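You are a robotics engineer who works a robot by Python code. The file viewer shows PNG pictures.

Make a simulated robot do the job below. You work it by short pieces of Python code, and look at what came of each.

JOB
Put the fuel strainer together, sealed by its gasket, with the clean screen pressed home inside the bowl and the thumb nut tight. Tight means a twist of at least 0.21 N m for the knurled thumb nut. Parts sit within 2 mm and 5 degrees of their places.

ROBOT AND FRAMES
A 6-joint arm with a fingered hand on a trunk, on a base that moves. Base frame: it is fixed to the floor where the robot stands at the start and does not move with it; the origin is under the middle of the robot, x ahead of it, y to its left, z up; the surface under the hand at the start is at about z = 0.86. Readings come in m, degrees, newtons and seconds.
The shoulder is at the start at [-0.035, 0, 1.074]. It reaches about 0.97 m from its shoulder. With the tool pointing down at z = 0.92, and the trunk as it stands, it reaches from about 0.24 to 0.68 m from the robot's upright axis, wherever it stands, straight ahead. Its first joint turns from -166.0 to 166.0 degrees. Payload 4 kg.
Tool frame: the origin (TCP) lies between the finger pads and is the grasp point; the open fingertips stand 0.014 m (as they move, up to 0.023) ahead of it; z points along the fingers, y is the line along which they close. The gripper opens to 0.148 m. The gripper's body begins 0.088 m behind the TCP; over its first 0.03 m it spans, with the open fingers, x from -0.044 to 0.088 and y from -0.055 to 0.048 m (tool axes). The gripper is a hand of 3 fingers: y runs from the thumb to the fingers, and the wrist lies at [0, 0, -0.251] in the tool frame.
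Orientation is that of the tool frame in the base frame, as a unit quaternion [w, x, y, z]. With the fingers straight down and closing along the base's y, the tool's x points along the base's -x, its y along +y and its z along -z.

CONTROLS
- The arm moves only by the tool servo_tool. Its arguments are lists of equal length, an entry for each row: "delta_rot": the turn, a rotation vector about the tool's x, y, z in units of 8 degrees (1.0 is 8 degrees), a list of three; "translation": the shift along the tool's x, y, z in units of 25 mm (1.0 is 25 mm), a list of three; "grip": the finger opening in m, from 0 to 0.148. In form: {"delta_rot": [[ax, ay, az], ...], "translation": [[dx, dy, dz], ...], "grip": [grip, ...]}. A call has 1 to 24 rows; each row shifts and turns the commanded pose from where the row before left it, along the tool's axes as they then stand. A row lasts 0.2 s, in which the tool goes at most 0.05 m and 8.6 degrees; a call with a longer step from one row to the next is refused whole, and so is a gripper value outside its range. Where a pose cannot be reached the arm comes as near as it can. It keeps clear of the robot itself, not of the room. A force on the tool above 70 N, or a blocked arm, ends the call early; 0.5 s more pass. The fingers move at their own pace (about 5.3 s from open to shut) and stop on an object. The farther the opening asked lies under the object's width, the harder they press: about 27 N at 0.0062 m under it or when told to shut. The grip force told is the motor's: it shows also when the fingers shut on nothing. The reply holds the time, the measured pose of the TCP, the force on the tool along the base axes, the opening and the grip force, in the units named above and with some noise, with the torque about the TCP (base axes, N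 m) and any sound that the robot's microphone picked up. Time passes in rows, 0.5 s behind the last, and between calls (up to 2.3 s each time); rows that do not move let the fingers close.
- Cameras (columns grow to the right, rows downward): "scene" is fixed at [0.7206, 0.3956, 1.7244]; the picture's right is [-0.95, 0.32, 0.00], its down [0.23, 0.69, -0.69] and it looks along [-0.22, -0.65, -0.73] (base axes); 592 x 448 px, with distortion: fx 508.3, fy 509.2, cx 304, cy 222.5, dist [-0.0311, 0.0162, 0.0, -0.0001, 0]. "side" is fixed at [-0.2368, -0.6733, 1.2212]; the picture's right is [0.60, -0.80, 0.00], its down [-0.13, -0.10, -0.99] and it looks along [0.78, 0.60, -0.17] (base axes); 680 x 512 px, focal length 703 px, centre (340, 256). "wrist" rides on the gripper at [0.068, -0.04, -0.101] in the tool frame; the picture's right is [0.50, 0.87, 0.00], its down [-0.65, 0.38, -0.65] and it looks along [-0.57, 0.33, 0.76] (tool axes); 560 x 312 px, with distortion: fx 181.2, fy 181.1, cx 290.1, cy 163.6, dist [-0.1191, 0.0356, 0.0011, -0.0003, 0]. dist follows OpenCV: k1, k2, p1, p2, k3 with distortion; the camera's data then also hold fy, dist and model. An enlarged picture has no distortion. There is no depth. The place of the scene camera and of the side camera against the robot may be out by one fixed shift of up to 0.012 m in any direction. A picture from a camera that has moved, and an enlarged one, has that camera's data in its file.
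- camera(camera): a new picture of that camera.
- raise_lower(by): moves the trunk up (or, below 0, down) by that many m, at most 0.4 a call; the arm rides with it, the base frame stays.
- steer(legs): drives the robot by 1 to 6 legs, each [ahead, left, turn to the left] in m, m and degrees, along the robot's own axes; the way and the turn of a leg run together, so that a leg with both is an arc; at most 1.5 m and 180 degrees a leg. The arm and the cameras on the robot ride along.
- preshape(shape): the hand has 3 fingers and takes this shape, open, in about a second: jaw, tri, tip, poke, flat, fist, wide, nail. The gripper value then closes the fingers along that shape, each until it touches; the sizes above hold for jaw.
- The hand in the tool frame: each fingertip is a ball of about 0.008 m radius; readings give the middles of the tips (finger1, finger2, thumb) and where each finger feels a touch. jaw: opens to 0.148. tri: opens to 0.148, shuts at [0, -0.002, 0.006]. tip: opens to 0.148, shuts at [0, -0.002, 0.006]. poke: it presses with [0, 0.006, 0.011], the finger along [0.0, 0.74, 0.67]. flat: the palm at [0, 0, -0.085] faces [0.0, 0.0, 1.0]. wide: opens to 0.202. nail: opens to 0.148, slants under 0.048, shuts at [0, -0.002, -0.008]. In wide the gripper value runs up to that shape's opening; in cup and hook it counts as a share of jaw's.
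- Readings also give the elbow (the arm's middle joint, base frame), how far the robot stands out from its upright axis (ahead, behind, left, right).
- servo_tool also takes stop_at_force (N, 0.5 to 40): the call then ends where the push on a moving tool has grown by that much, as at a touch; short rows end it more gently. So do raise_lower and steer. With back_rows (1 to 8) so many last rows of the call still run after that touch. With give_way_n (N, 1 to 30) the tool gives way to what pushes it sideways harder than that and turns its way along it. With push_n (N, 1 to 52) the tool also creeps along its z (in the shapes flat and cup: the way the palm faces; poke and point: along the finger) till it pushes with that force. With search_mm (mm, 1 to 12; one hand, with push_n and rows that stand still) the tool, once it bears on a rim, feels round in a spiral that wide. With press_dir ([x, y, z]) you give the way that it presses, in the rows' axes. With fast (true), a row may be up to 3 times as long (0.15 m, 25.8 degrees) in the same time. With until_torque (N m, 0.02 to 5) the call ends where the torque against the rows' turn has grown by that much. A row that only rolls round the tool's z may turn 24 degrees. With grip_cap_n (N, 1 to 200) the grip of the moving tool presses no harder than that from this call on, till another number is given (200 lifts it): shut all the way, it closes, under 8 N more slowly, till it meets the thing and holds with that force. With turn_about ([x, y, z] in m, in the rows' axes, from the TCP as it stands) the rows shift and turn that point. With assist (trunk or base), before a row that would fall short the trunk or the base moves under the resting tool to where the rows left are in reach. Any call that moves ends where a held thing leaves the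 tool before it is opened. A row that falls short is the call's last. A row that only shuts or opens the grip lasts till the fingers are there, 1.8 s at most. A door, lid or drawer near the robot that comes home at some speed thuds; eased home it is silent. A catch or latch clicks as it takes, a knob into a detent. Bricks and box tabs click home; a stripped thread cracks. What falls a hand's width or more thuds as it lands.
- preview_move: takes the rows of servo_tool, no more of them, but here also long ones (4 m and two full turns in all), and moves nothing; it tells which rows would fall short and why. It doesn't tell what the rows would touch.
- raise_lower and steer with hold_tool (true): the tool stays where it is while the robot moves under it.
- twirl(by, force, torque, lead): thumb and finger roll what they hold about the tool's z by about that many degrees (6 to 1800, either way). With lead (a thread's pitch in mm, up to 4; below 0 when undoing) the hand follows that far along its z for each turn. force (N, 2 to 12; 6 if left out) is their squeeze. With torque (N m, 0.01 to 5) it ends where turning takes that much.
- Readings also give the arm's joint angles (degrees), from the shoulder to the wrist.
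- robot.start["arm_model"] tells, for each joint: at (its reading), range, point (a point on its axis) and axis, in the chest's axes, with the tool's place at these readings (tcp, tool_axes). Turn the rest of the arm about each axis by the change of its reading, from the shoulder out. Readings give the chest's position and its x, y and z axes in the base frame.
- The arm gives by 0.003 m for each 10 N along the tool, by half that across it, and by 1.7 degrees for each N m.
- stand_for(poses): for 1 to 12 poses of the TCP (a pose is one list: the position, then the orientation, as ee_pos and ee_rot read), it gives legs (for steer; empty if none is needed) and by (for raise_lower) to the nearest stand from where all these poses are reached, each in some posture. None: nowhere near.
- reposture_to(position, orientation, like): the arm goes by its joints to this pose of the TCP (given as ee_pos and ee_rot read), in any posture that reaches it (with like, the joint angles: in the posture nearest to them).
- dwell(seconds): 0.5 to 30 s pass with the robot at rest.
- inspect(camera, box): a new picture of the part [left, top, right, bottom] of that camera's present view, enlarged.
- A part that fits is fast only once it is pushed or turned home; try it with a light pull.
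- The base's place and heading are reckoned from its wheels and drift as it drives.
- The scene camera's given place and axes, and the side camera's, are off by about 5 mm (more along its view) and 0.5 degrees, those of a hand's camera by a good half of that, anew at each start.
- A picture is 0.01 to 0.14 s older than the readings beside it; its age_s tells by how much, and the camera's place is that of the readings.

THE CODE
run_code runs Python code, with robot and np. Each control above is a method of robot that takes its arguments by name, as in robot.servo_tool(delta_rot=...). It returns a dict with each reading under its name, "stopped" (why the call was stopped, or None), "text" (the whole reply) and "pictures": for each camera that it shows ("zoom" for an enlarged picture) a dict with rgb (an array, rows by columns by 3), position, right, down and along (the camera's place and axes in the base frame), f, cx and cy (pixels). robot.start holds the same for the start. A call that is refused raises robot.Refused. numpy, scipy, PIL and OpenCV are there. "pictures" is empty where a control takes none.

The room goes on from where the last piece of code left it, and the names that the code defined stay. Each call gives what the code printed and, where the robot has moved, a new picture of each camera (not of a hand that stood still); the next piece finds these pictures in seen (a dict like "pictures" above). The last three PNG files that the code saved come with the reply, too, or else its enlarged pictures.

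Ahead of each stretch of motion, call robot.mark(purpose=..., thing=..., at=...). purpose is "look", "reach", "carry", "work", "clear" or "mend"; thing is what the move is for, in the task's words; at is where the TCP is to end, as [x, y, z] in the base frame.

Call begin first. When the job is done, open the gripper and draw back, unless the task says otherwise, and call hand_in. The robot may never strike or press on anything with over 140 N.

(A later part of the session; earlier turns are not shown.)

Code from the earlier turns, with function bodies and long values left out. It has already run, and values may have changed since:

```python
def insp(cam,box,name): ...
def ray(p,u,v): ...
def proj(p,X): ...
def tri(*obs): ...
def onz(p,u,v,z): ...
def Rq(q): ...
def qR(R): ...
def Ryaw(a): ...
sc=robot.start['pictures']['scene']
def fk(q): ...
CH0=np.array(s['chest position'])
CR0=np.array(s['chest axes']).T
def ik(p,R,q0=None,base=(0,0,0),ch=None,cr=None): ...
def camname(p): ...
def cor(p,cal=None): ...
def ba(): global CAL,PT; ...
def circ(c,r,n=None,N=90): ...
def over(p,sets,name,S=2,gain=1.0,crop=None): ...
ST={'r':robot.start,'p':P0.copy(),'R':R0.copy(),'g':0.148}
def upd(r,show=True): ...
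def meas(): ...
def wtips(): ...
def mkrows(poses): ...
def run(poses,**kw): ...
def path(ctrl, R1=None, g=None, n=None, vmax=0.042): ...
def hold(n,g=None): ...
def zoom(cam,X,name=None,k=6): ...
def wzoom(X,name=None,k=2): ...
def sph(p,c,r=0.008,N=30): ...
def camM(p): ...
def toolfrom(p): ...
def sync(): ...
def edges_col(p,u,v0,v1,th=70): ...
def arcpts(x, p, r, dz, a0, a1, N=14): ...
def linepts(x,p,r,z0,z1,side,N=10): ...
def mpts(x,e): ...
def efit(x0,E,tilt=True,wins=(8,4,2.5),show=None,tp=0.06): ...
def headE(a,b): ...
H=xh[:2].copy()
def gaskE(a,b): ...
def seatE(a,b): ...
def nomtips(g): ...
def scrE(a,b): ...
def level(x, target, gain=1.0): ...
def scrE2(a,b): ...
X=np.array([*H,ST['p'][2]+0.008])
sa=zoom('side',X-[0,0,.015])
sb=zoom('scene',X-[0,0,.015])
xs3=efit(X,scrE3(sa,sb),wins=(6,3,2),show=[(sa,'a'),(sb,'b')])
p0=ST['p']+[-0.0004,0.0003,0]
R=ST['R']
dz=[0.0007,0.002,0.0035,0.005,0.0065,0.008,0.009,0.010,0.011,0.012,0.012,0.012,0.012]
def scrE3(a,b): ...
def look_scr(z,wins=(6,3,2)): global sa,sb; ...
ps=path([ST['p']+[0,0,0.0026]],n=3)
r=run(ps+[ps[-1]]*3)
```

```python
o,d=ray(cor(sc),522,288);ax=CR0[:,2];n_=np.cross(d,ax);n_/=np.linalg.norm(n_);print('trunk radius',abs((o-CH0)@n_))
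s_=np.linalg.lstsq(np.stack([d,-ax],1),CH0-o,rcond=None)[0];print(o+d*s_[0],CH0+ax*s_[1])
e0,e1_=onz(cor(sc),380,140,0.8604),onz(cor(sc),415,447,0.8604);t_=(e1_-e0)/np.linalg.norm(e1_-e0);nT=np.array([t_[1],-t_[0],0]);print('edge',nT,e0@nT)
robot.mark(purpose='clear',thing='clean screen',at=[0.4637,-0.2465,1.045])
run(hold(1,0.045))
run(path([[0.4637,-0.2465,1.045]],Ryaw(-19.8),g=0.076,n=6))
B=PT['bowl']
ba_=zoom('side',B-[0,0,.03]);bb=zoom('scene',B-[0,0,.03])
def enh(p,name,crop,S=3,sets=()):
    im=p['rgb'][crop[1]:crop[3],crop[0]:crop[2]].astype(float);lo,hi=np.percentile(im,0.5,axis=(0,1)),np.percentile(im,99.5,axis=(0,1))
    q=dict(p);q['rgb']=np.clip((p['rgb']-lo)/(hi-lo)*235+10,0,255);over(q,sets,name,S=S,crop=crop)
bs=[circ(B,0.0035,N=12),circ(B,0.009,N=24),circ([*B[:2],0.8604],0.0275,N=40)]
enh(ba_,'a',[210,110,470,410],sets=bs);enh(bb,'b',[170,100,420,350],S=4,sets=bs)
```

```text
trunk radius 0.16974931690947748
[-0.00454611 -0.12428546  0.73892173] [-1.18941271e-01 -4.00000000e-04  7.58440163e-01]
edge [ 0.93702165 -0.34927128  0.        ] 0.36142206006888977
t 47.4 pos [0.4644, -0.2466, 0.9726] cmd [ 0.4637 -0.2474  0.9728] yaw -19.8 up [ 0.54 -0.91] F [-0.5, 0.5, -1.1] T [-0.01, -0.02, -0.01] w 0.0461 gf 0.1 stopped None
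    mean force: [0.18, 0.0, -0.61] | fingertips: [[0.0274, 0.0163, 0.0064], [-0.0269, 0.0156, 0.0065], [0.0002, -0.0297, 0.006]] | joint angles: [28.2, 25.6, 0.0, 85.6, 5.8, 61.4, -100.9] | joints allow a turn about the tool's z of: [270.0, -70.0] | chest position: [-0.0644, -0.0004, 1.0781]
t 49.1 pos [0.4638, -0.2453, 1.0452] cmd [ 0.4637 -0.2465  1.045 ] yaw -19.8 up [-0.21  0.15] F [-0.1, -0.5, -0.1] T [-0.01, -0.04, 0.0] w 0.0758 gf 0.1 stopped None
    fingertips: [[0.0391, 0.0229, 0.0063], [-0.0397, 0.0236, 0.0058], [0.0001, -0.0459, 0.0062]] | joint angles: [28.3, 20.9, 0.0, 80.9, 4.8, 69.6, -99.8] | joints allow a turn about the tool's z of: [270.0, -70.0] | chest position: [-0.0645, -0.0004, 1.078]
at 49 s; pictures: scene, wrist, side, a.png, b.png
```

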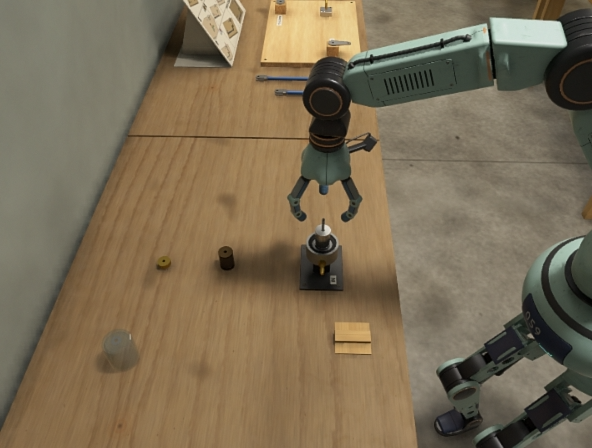

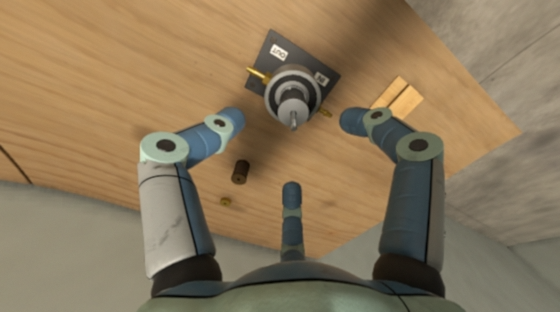

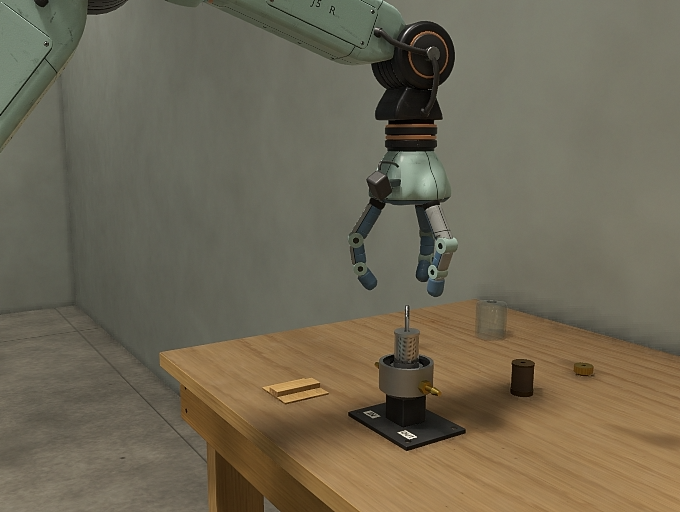

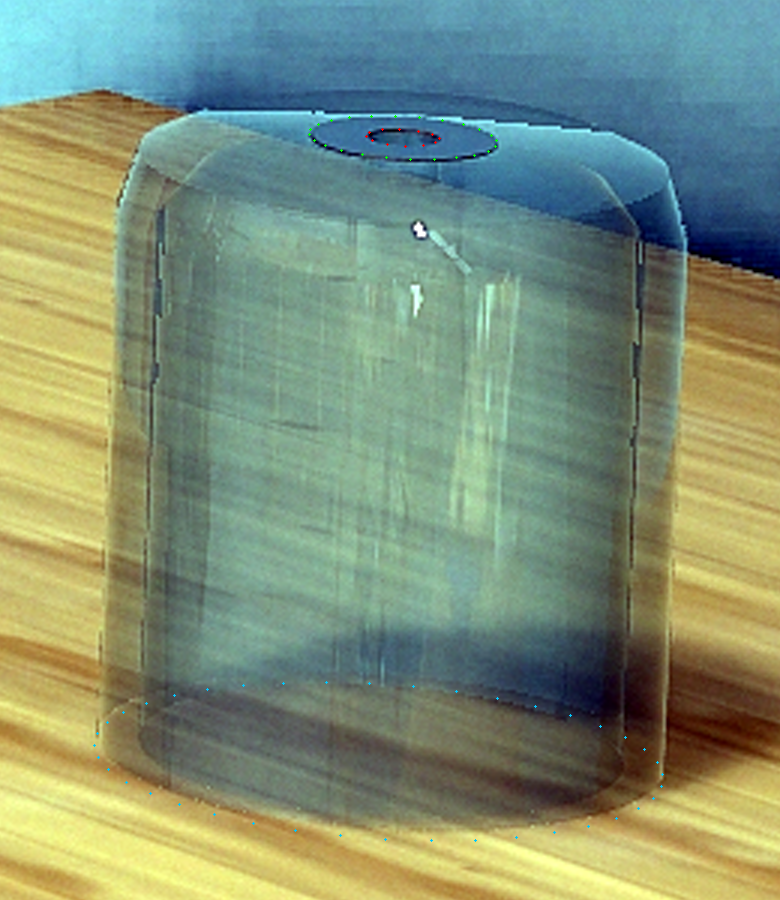

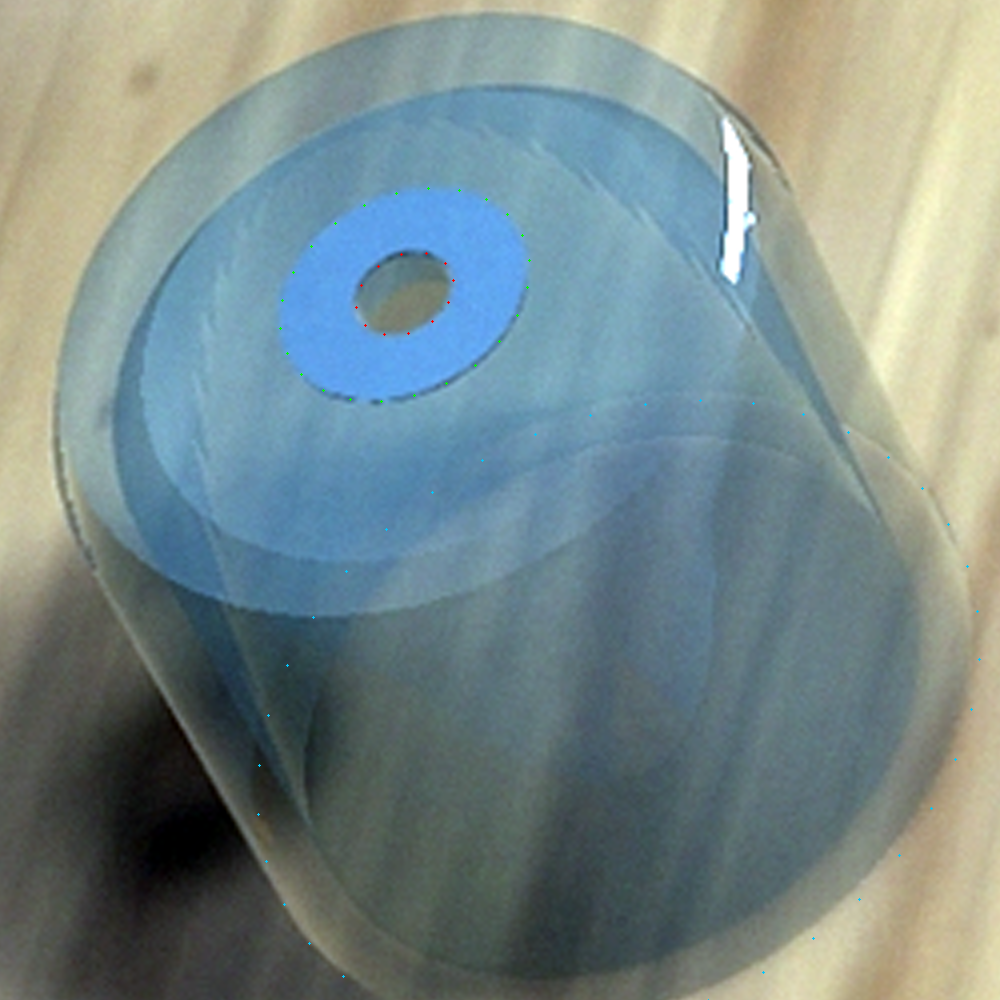

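```python
robot.mark(purpose='reach',thing='bowl',at=[0.881,-0.159,0.9095])
r=upd(robot.steer(legs=[[0.25,0.0,0.0]]))
print(r['text'])
ST['p'],ST['R']=meas()
for k,v in (('bowl',[0.881,-0.159,0.9095]),('bowlup',[0.881,-0.159,0.96]),('bowlup2',[0.87,-0.165,1.0]),('nut',[0.779,-0.357,0.876]),('head',[*H,0.985]),('headup',[*H,1.09])):
    print(k,ik(v,Ryaw(-19.8),r['joint angles'],ch=r['chest position'],cr=r['chest axes']))
a1=zoom('side',ST['p']+[0,0,.01],k=5);b1=zoom('scene',ST['p']+[0,0,.01])
for p,n in ((a1,'a'),(b1,'b')): over(p,[sph(p,w) for w in nomtips(0.076)],n,gain=1.3)
```

```text
t 51.2 pos [0.7146, -0.2448, 1.0445] cmd [ 0.4637 -0.2465  1.045 ] yaw -19.7 up [-0.09  0.13] F [-0.6, 0.1, -0.1] T [-0.02, 0.02, 0.01] w 0.0758 gf 0.1 stopped None
    fingertips: [[0.0391, 0.0229, 0.0063], [-0.0397, 0.0236, 0.0058], [0.0001, -0.0459, 0.0062]] | joint angles: [28.3, 20.9, 0.0, 80.8, 4.8, 69.6, -99.8] | chest position: [0.1867, -0.0006, 1.0787]
time: 51.2
ee_pos: [0.7146, -0.2448, 1.0445]
ee_rot: [0.001, 0.171, 0.985, -0.001]
contact_force: [-0.6, 0.1, -0.1]
ft_torque: [-0.02, 0.02, 0.01]
grip_width: 0.0758
grasp_force: 0.1
shape: tip
fingertips: [[0.0391, 0.0229, 0.0063], [-0.0397, 0.0236, 0.0058], [0.0001, -0.0459, 0.0062]]
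joint angles: [28.3, 20.9, 0.0, 80.8, 4.8, 69.6, -99.8]
elbow: [0.4189, -0.0826, 1.3788]
trunk travel left (down, up): [-0.226, 0.091]
robot x, y, heading: [0.2537, -0.0029, -0.1]
stands out: [0.542, 0.302, 0.365, 0.322]
chest position: [0.1867, -0.0006, 1.0787]
chest axes: [[0.9857, 0.002, -0.1685], [-0.002, 1.0, 0.0], [0.1685, 0.0003, 0.9857]]
bowl (array([ 14. ,  50.3,   0. ,  48. ,   2.5,  72.3, -84.7]), np.float64(0.0))
bowlup (array([ 14.2,  48.4,  -0. ,  43.5,   2.4,  78.7, -84.6]), np.float64(0.0))
bowlup2 (array([ 15.1,  45. ,  -0. ,  43.5,   2.5,  82.1, -85.3]), np.float64(0.0))
nut (array([  33.3,   49.8,    0. ,   57.4,    5.9,   64.8, -105.5]), np.float64(0.0))
head (array([  48.6,   -2.1,   -0. ,  128.5,    9.9,   47.6, -124.9]), np.float64(0.0))
headup (array([  51. ,   -9.9,   -0. ,  117.9,    8.2,   66.1, -124. ]), np.float64(0.0))
at 51 s; pictures: scene, wrist, side, a.png, b.png
```

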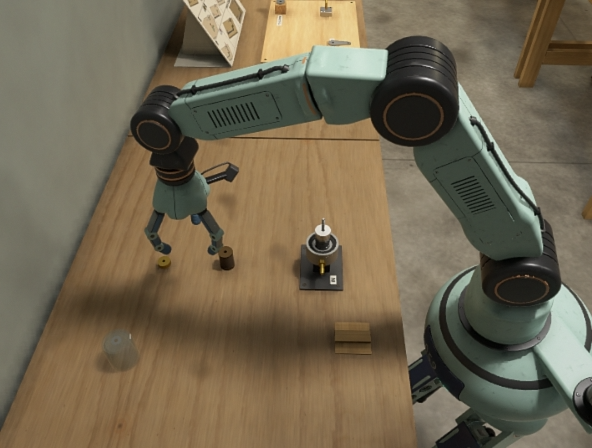

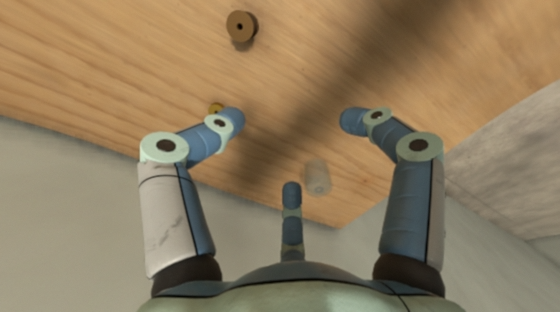

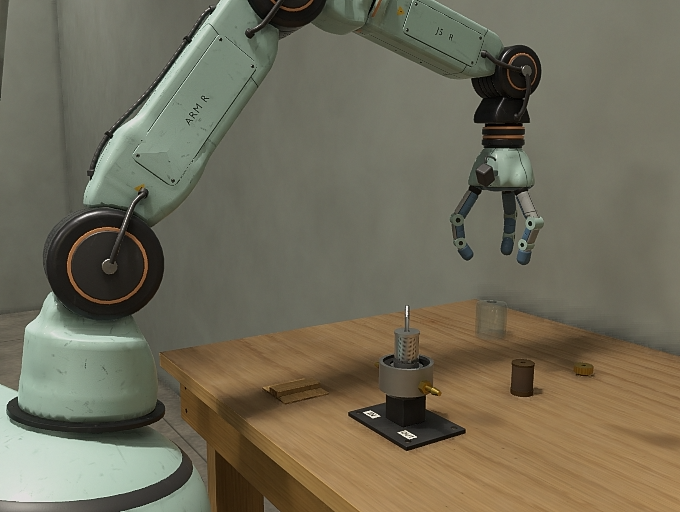

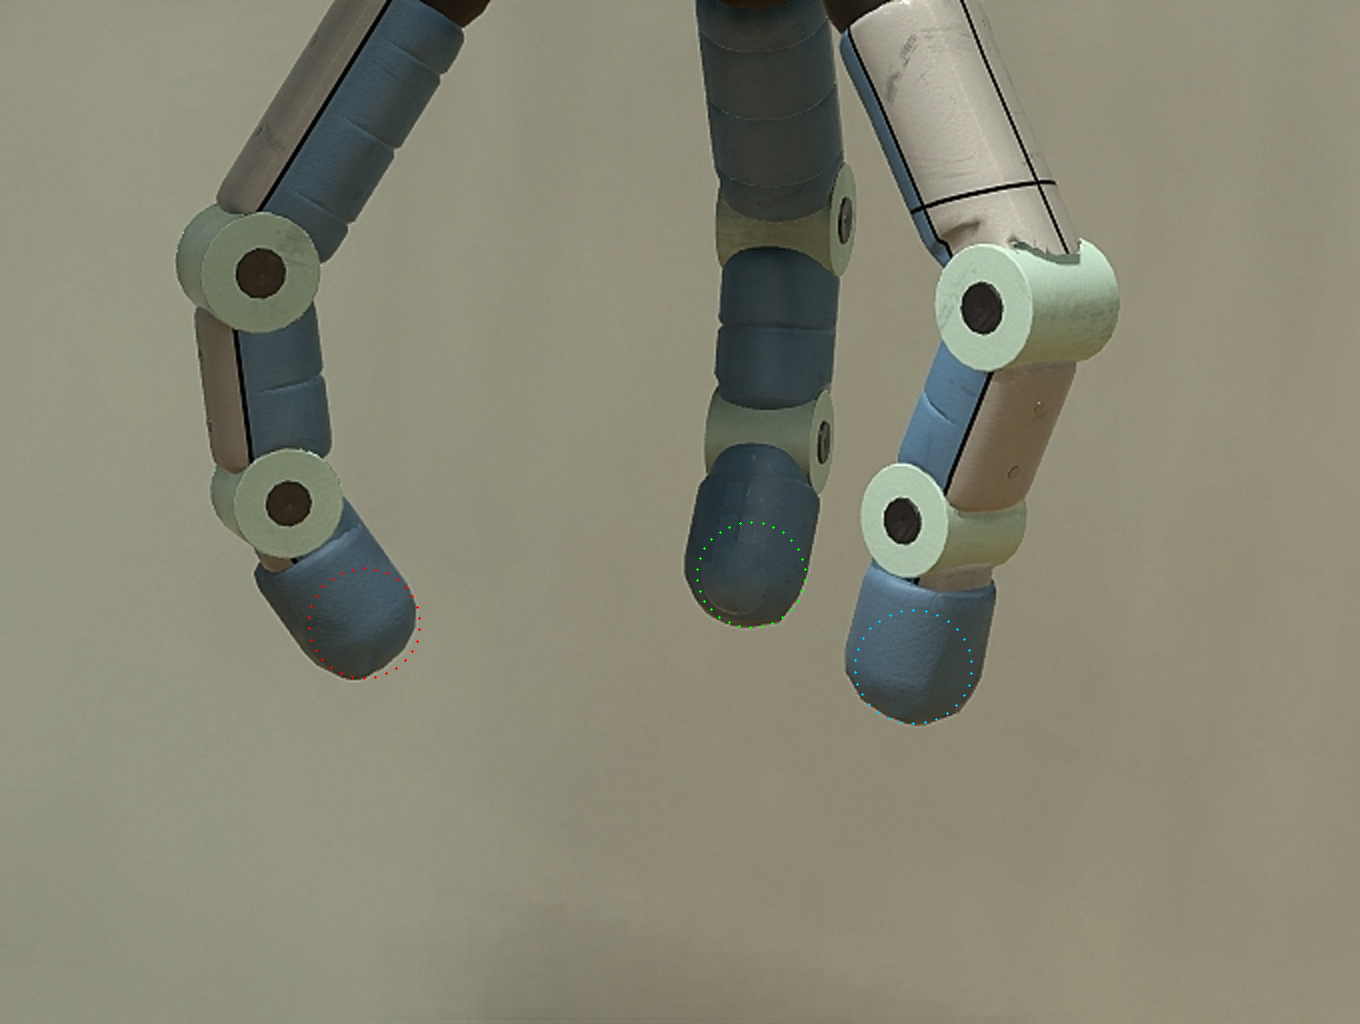

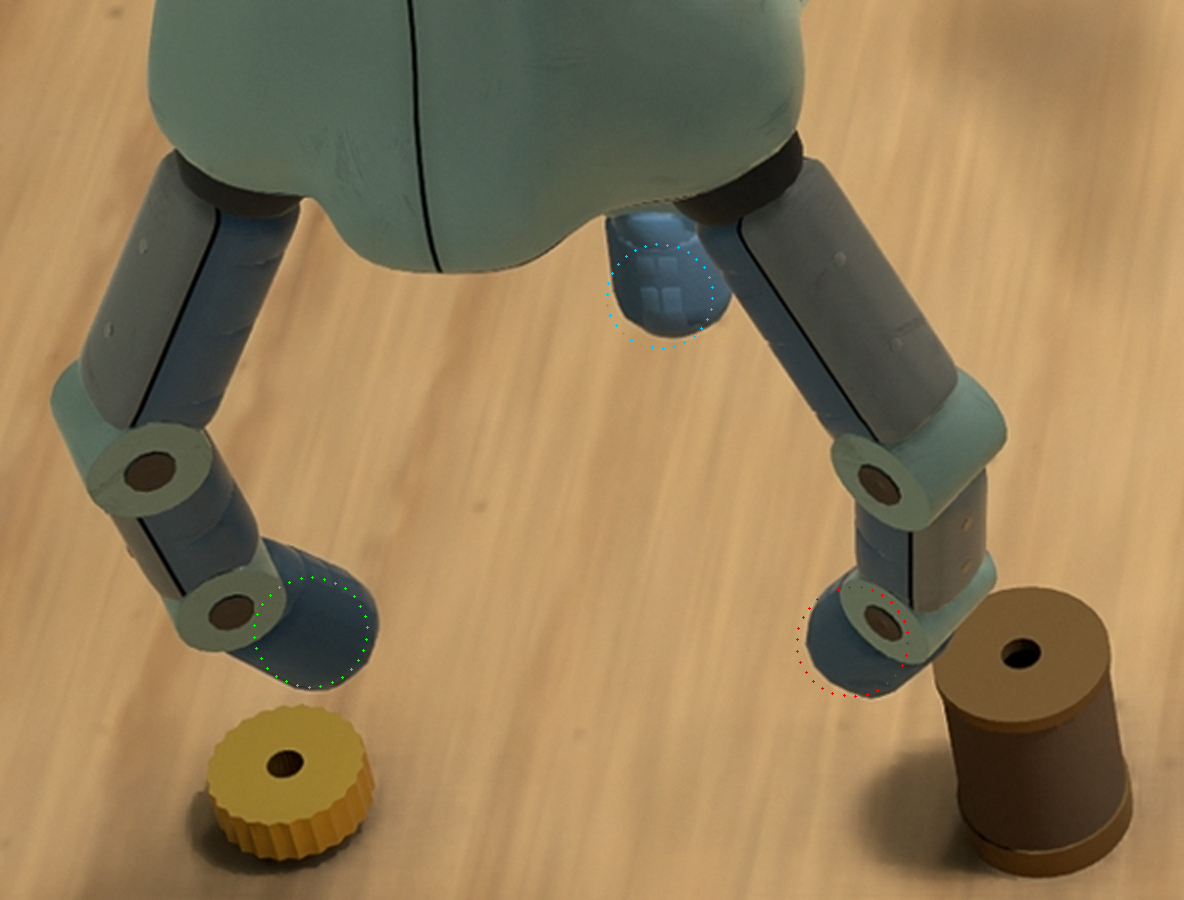

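```python
ST['p']=ST['p']+[-0.0015,-0.0003,0.0012];ST['R']=Ryaw(-19.8)
xb=efit(B,[('a',ba_,.009,0,-170,170,24),('a',bb,.009,0,-170,170,24),('a',bb,.0035,0,-170,170)],tilt=False,wins=(2,1.5))
b0=xb[:2]-0.001*ST['R'][:2,1]
ps=path([[*b0,1.03],[*b0,0.99],[*b0,0.9105]],n=11)
pv=robot.preview_move(**mkrows(ps));print(pv['text'])
for p,_,_ in ps: print((np.linalg.norm(p[:2]-b0)*1000).round(1),p[2].round(4),end=' ; ')
if pv['text'].startswith('every row'):
    robot.mark(purpose='reach',thing='bowl',at=[float(b0[0]),float(b0[1]),0.9105])
    run(ps)
    a1=zoom('side',B-[0,0,.02]);b1=zoom('scene',B-[0,0,.02]);c8=wzoom(B-[0,0,.015],None,2.5)
    for p,n in ((a1,'a'),(b1,'b')): over(p,[sph(p,w) for w in nomtips(0.076)]+[circ(xb[:3],.009,N=20)],n,gain=1.3)
    over(c8,[],'c',gain=1.3)
```

```text
fit [ 881.15 -159.29  923.49] tilt [-0. -0.] res [0.9, -0.3, 0.0]
every row is in reach
fingertips at the last pose, as now bent (base frame): [[0.854, -0.125, 0.904], [0.929, -0.152, 0.904], [0.868, -0.203, 0.904]]
181.7 1.0452 ; 164.5 1.0435 ; 138.9 1.0405 ; 107.4 1.0355 ; 72.9 1.0273 ; 39.0 1.0133 ; 13.0 0.9895 ; 2.4 0.9597 ; 0.2 0.9341 ; 0.0 0.9168 ; 0.0 0.9105 ; t 53.9 pos [0.8831, -0.161, 0.9105] cmd [ 0.8808 -0.1602  0.9105] yaw -19.7 up [-0.09  0.13] F [0.1, 0.2, -1.3] T [0.01, 0.0, 0.02] w 0.0759 gf 0.1 stopped None
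    fingertips: [[0.0391, 0.0229, 0.0063], [-0.0397, 0.0236, 0.0058], [0.0001, -0.0459, 0.0062]] | joint angles: [13.9, 50.7, 0.0, 47.1, 2.3, 72.7, -84.7] | joints allow a turn about the tool's z of: [250.0, -80.0] | chest position: [0.1868, -0.0006, 1.0787]
at 54 s; pictures: scene, wrist, side, a.png, b.png, c.png
```

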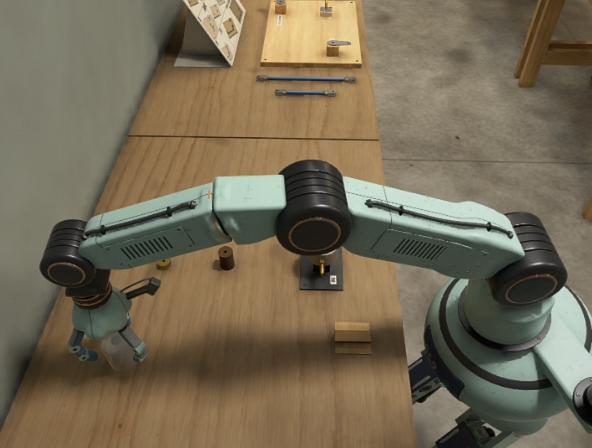

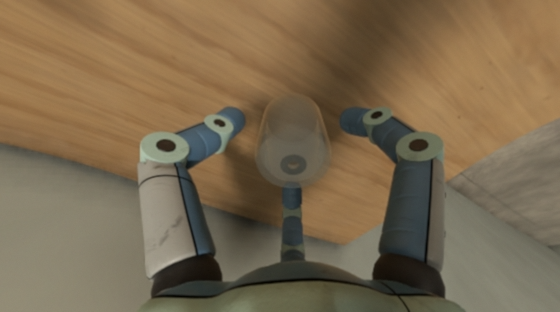

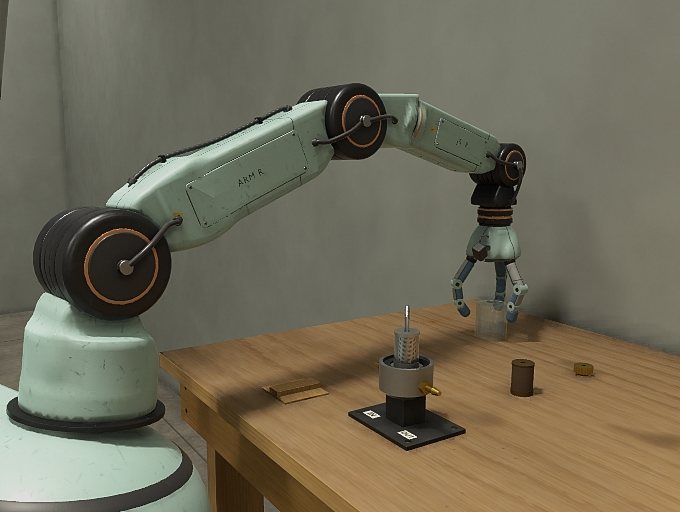

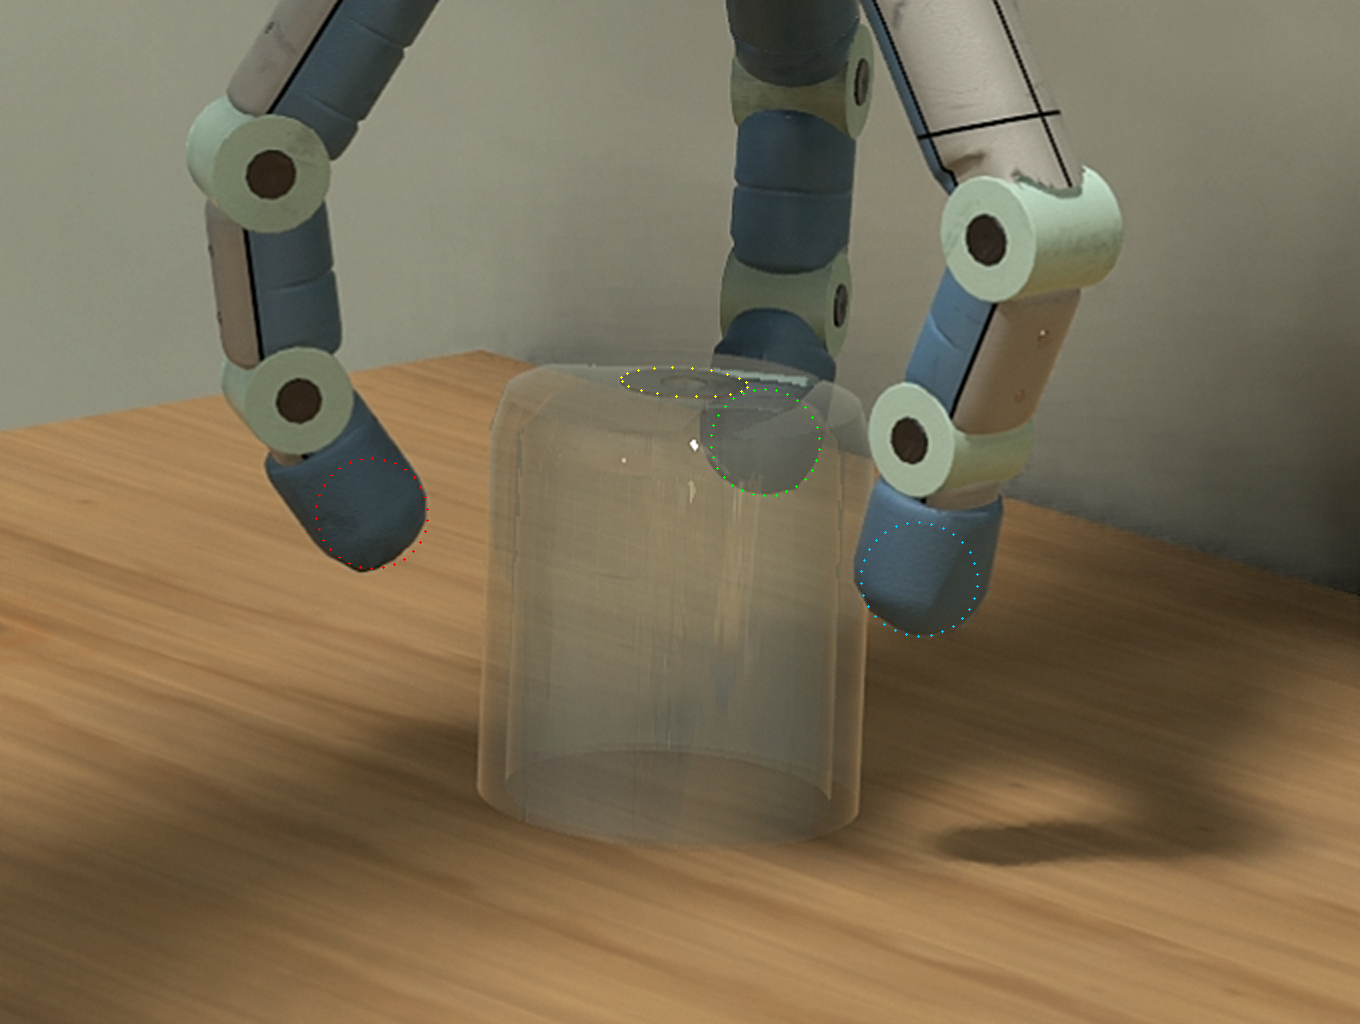

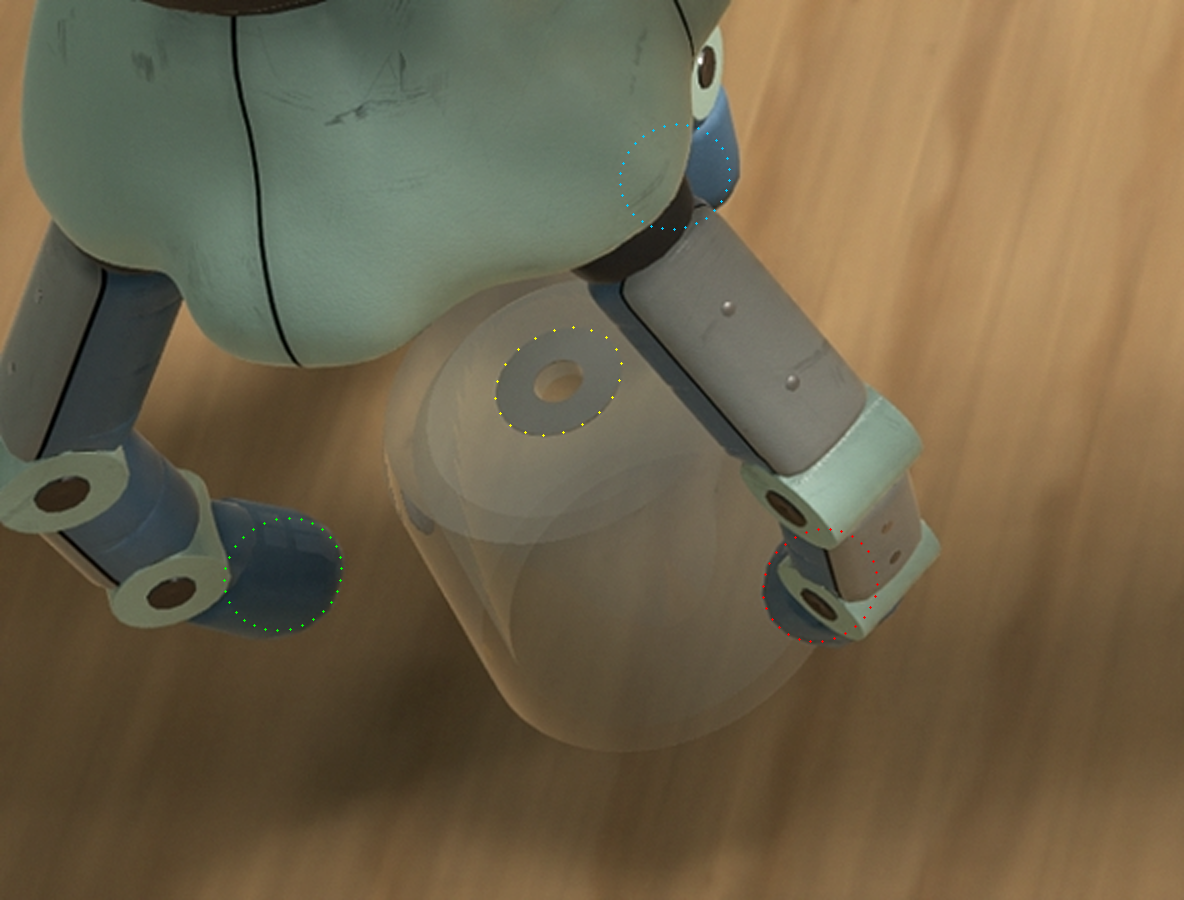

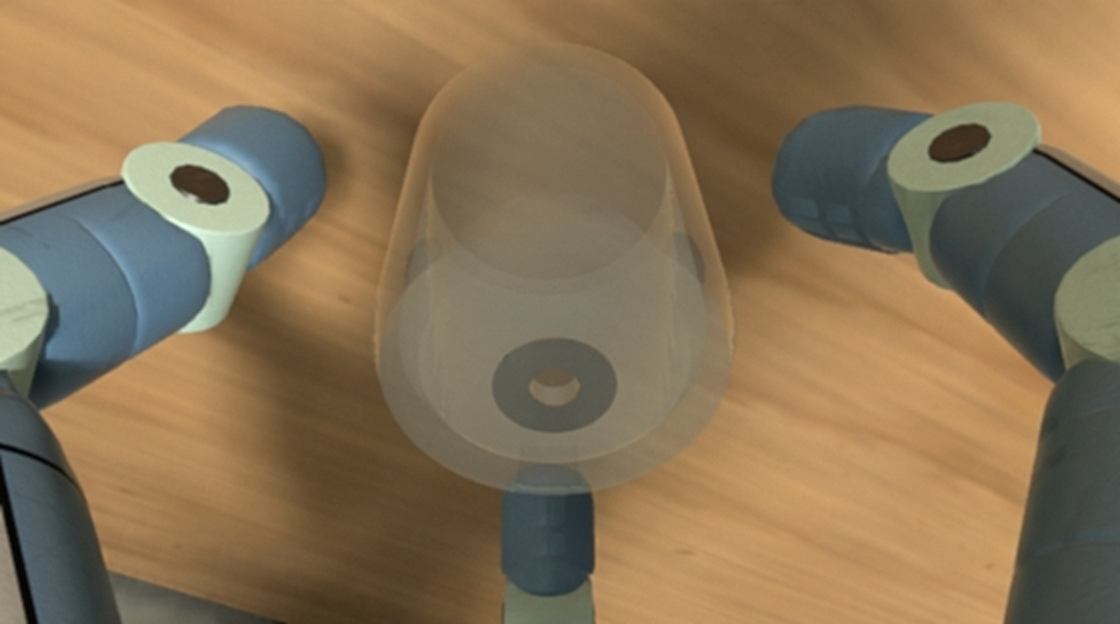

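```python
run(hold(2,0.0),grip_cap_n=10)
a1=zoom('side',B-[0,0,.02]);b1=zoom('scene',B-[0,0,.02])
RB=0.0272
xb1=efit(xb[:3]+[0,0.001,0.0005],[('a',a1,.009,0,-170,170,24),('l',a1,RB,-.035,-.058,-1),('l',a1,RB,-.04,-.058,1),('a',b1,.009,0,-170,170,24),('l',b1,RB,-.035,-.058,-1),('a',b1,RB,-.062,-60,10)],wins=(6,3,1.5),show=[(a1,'a'),(b1,'b')])
print((xb1[:3]-ST['p'])*1000)
```

```text
t 55.7 pos [0.8831, -0.1612, 0.9103] cmd [ 0.8808 -0.1602  0.9105] yaw -19.7 up [-0.09  0.13] F [1.1, -0.1, 0.6] T [-0.02, -0.01, 0.01] w 0.0482 gf 10.5 stopped None
    mean force: [-0.12, -0.09, 0.09] | fingertips: [[0.0279, 0.0167, 0.0044], [-0.0292, 0.0163, 0.0061], [-0.0005, -0.0295, 0.0064]] | touch: [[0.0238, 0.0132, 0.0047], [-0.024, 0.0144, 0.006], [-0.0004, -0.0252, 0.0064]] | joint angles: [14.0, 50.7, 0.0, 47.1, 2.3, 72.7, -84.7] | joints allow a turn about the tool's z of: [250.0, -80.0] | chest position: [0.1868, -0.0006, 1.0786]
fit [ 880.98 -158.65  923.43] tilt [-0.3  0.1] res [0.3, 0.0, -0.0, 0.2, 0.1, 0.0]
[ 0.1655783   1.58217818 12.93478147]
at 56 s; pictures: scene, wrist, side, a.png, b.png
```

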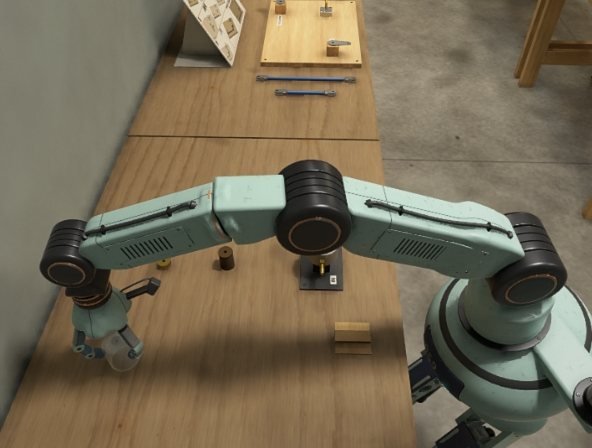

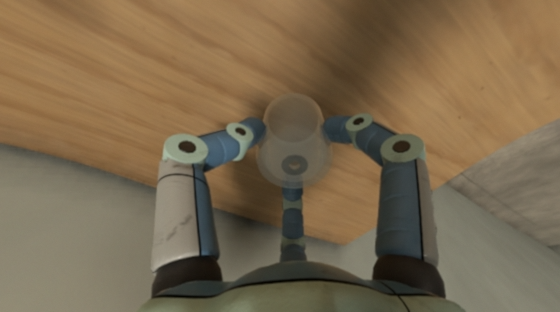

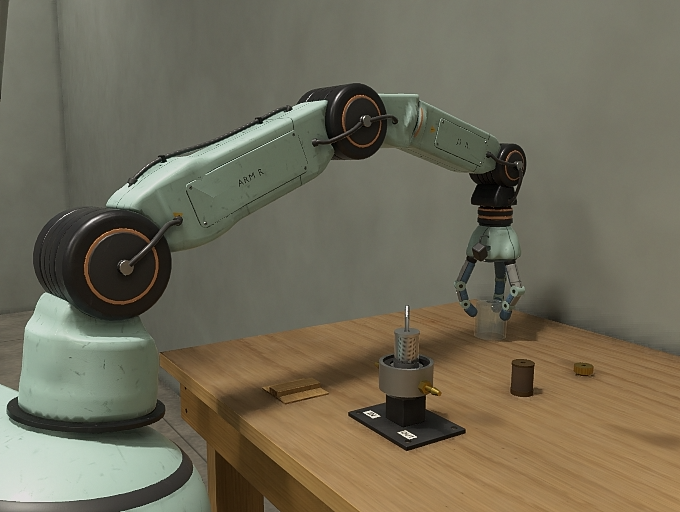

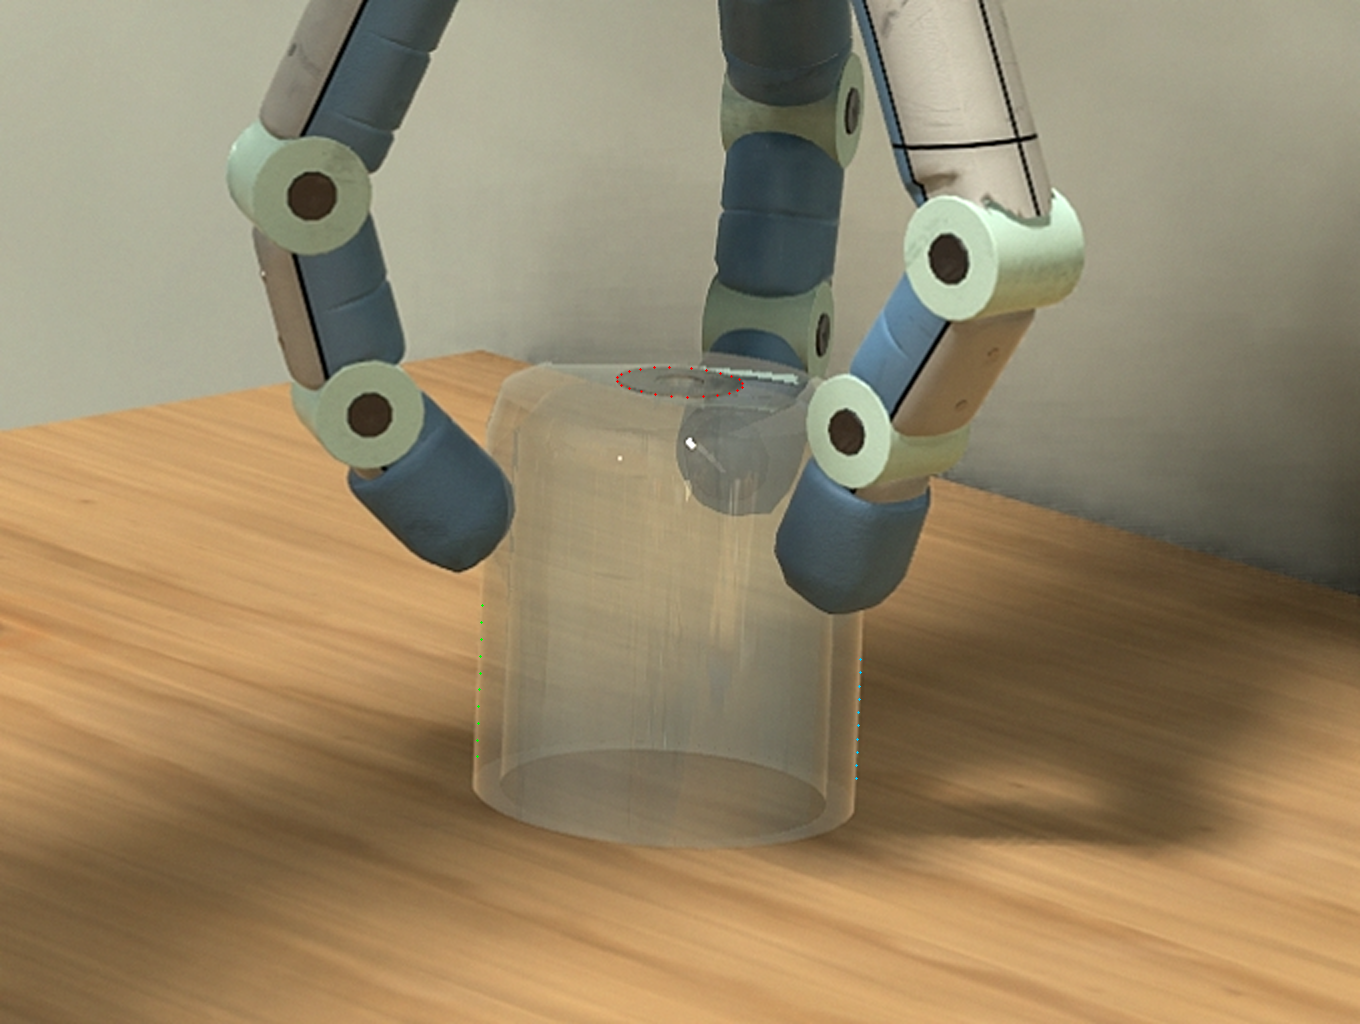

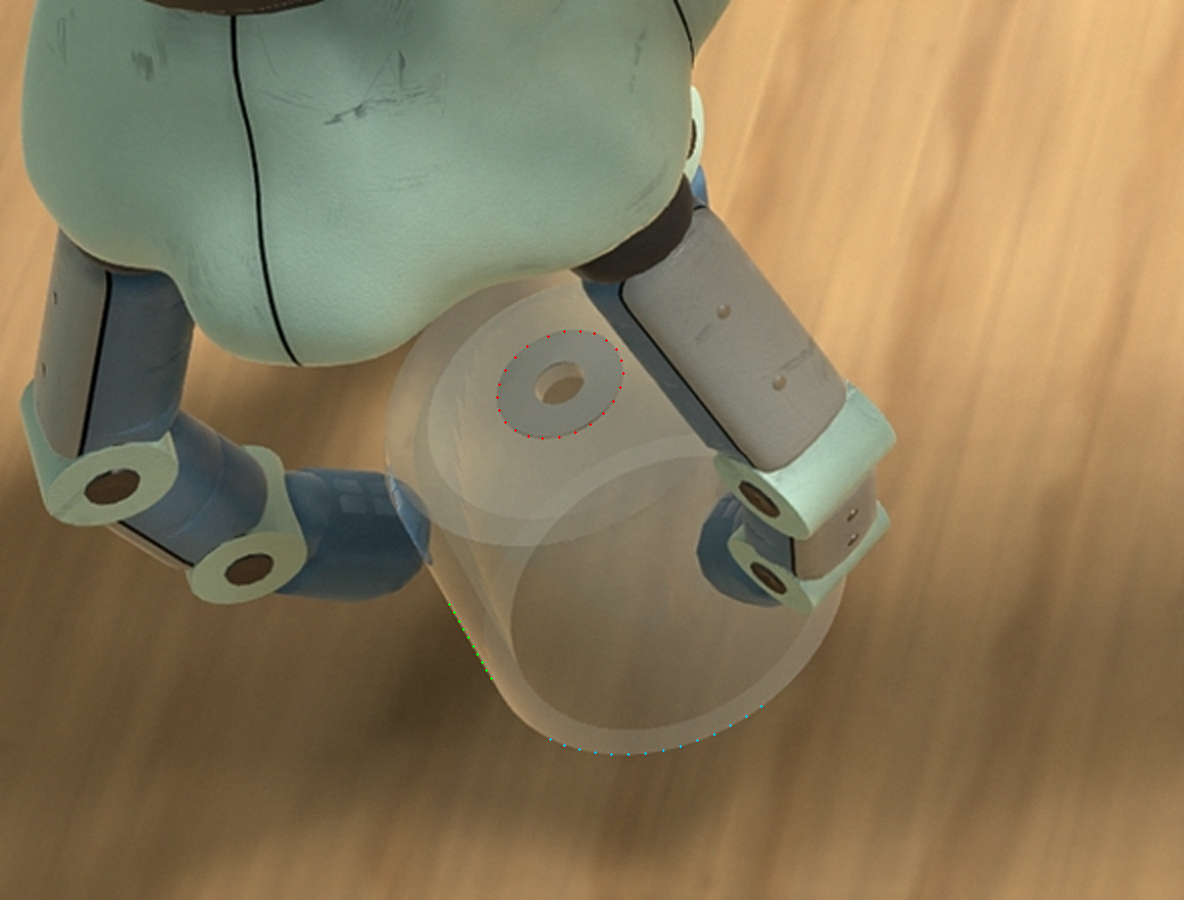

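```python
off=xb1[:3]-ST['p'];pt=np.array([*H,1.0114+0.010])-off
b0=ST['p'][:2].copy();h0=pt[:2]
ps=path([[*b0,1.0],[0.75,-0.186,1.10],[0.52,-0.234,1.12],[*h0,1.11],[*h0,1.09],[*h0,1.06],pt],n=22)
for p,_,_ in ps: print((np.linalg.norm(p[:2]-h0)*1000).round(1),p[2].round(4),end=' ; ')
ok=all(p[2]>1.072 for p,_,_ in ps if 0.008<np.linalg.norm(p[:2]-h0)<0.06);print(ok)
pv=robot.preview_move(**mkrows(ps));print(pv['text'])
def bowlE(a,b): return [('a',a,.009,0,-170,170,24),('l',a,RB,-.035,-.058,-1),('l',a,RB,-.04,-.058,1),('a',b,.009,0,-170,170,24),('a',b,.0035,0,-170,170)]
if ok and pv['text'].startswith('every row'):
    robot.mark(purpose='carry',thing='bowl',at=[float(h0[0]),float(h0[1]),0.9877])
    run(ps)
    X=ST['p']+off
    a1=zoom('side',X-[0,0,.035]);b1=zoom('scene',X-[0,0,.035])
    xb2=efit(X,bowlE(a1,b1),wins=(7,4,2),show=[(a1,'a'),(b1,'b')])
    print((xb2[:2]-H)*1000,(xb2[:3]-ST['p'])*1000)
    c9=wzoom(X-[0,0,.02],None,2.5);over(c9,[],'c',gain=1.4)
```

```text
426.7 0.9139 ; 425.6 0.9236 ; 421.4 0.9386 ; 412.1 0.957 ; 396.9 0.977 ; 375.9 0.997 ; 350.0 1.016 ; 320.0 1.0336 ; 286.9 1.0494 ; 251.6 1.0632 ; 214.9 1.0749 ; 177.5 1.0844 ; 140.2 1.0915 ; 103.8 1.0959 ; 69.1 1.097 ; 37.2 1.0933 ; 11.6 1.0804 ; 1.6 1.0579 ; 0.1 1.0372 ; 0.0 1.0217 ; 0.0 1.0119 ; 0.0 1.0085 ; True
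every row is in reach
fingertips at the last pose, as now bent (base frame): [[0.444, -0.221, 1.003], [0.498, -0.24, 1.002], [0.455, -0.274, 1.002]]
t 60.5 pos [0.4658, -0.245, 1.0078] cmd [ 0.4626 -0.2454  1.0085] yaw -19.7 up [-0.09  0.13] F [0.2, -0.2, -1.1] T [0.02, -0.03, 0.01] w 0.0486 gf 10.5 stopped None
    fingertips: [[0.0281, 0.017, 0.0055], [-0.0292, 0.0158, 0.005], [-0.0005, -0.0295, 0.0064]] | touch: [[0.0231, 0.0141, 0.0047], [-0.0242, 0.0138, 0.0047], [-0.0004, -0.0254, 0.0059]] | joint angles: [48.9, -4.0, 0.0, 126.3, 9.2, 51.5, -124.4] | joints allow a turn about the tool's z of: [290.0, -40.0] | chest position: [0.1868, -0.0006, 1.0787]
fit [ 463.58 -243.79 1020.17] tilt [-0.9 -0.7] res [0.3, 1.0, -0.5, 0.1, -0.0]
[ 8.37973983e-01 -7.85663371e-04] [ 1.00355228  1.58139251 11.70894773]
at 61 s; pictures: scene, wrist, side, a.png, b.png, c.png
```

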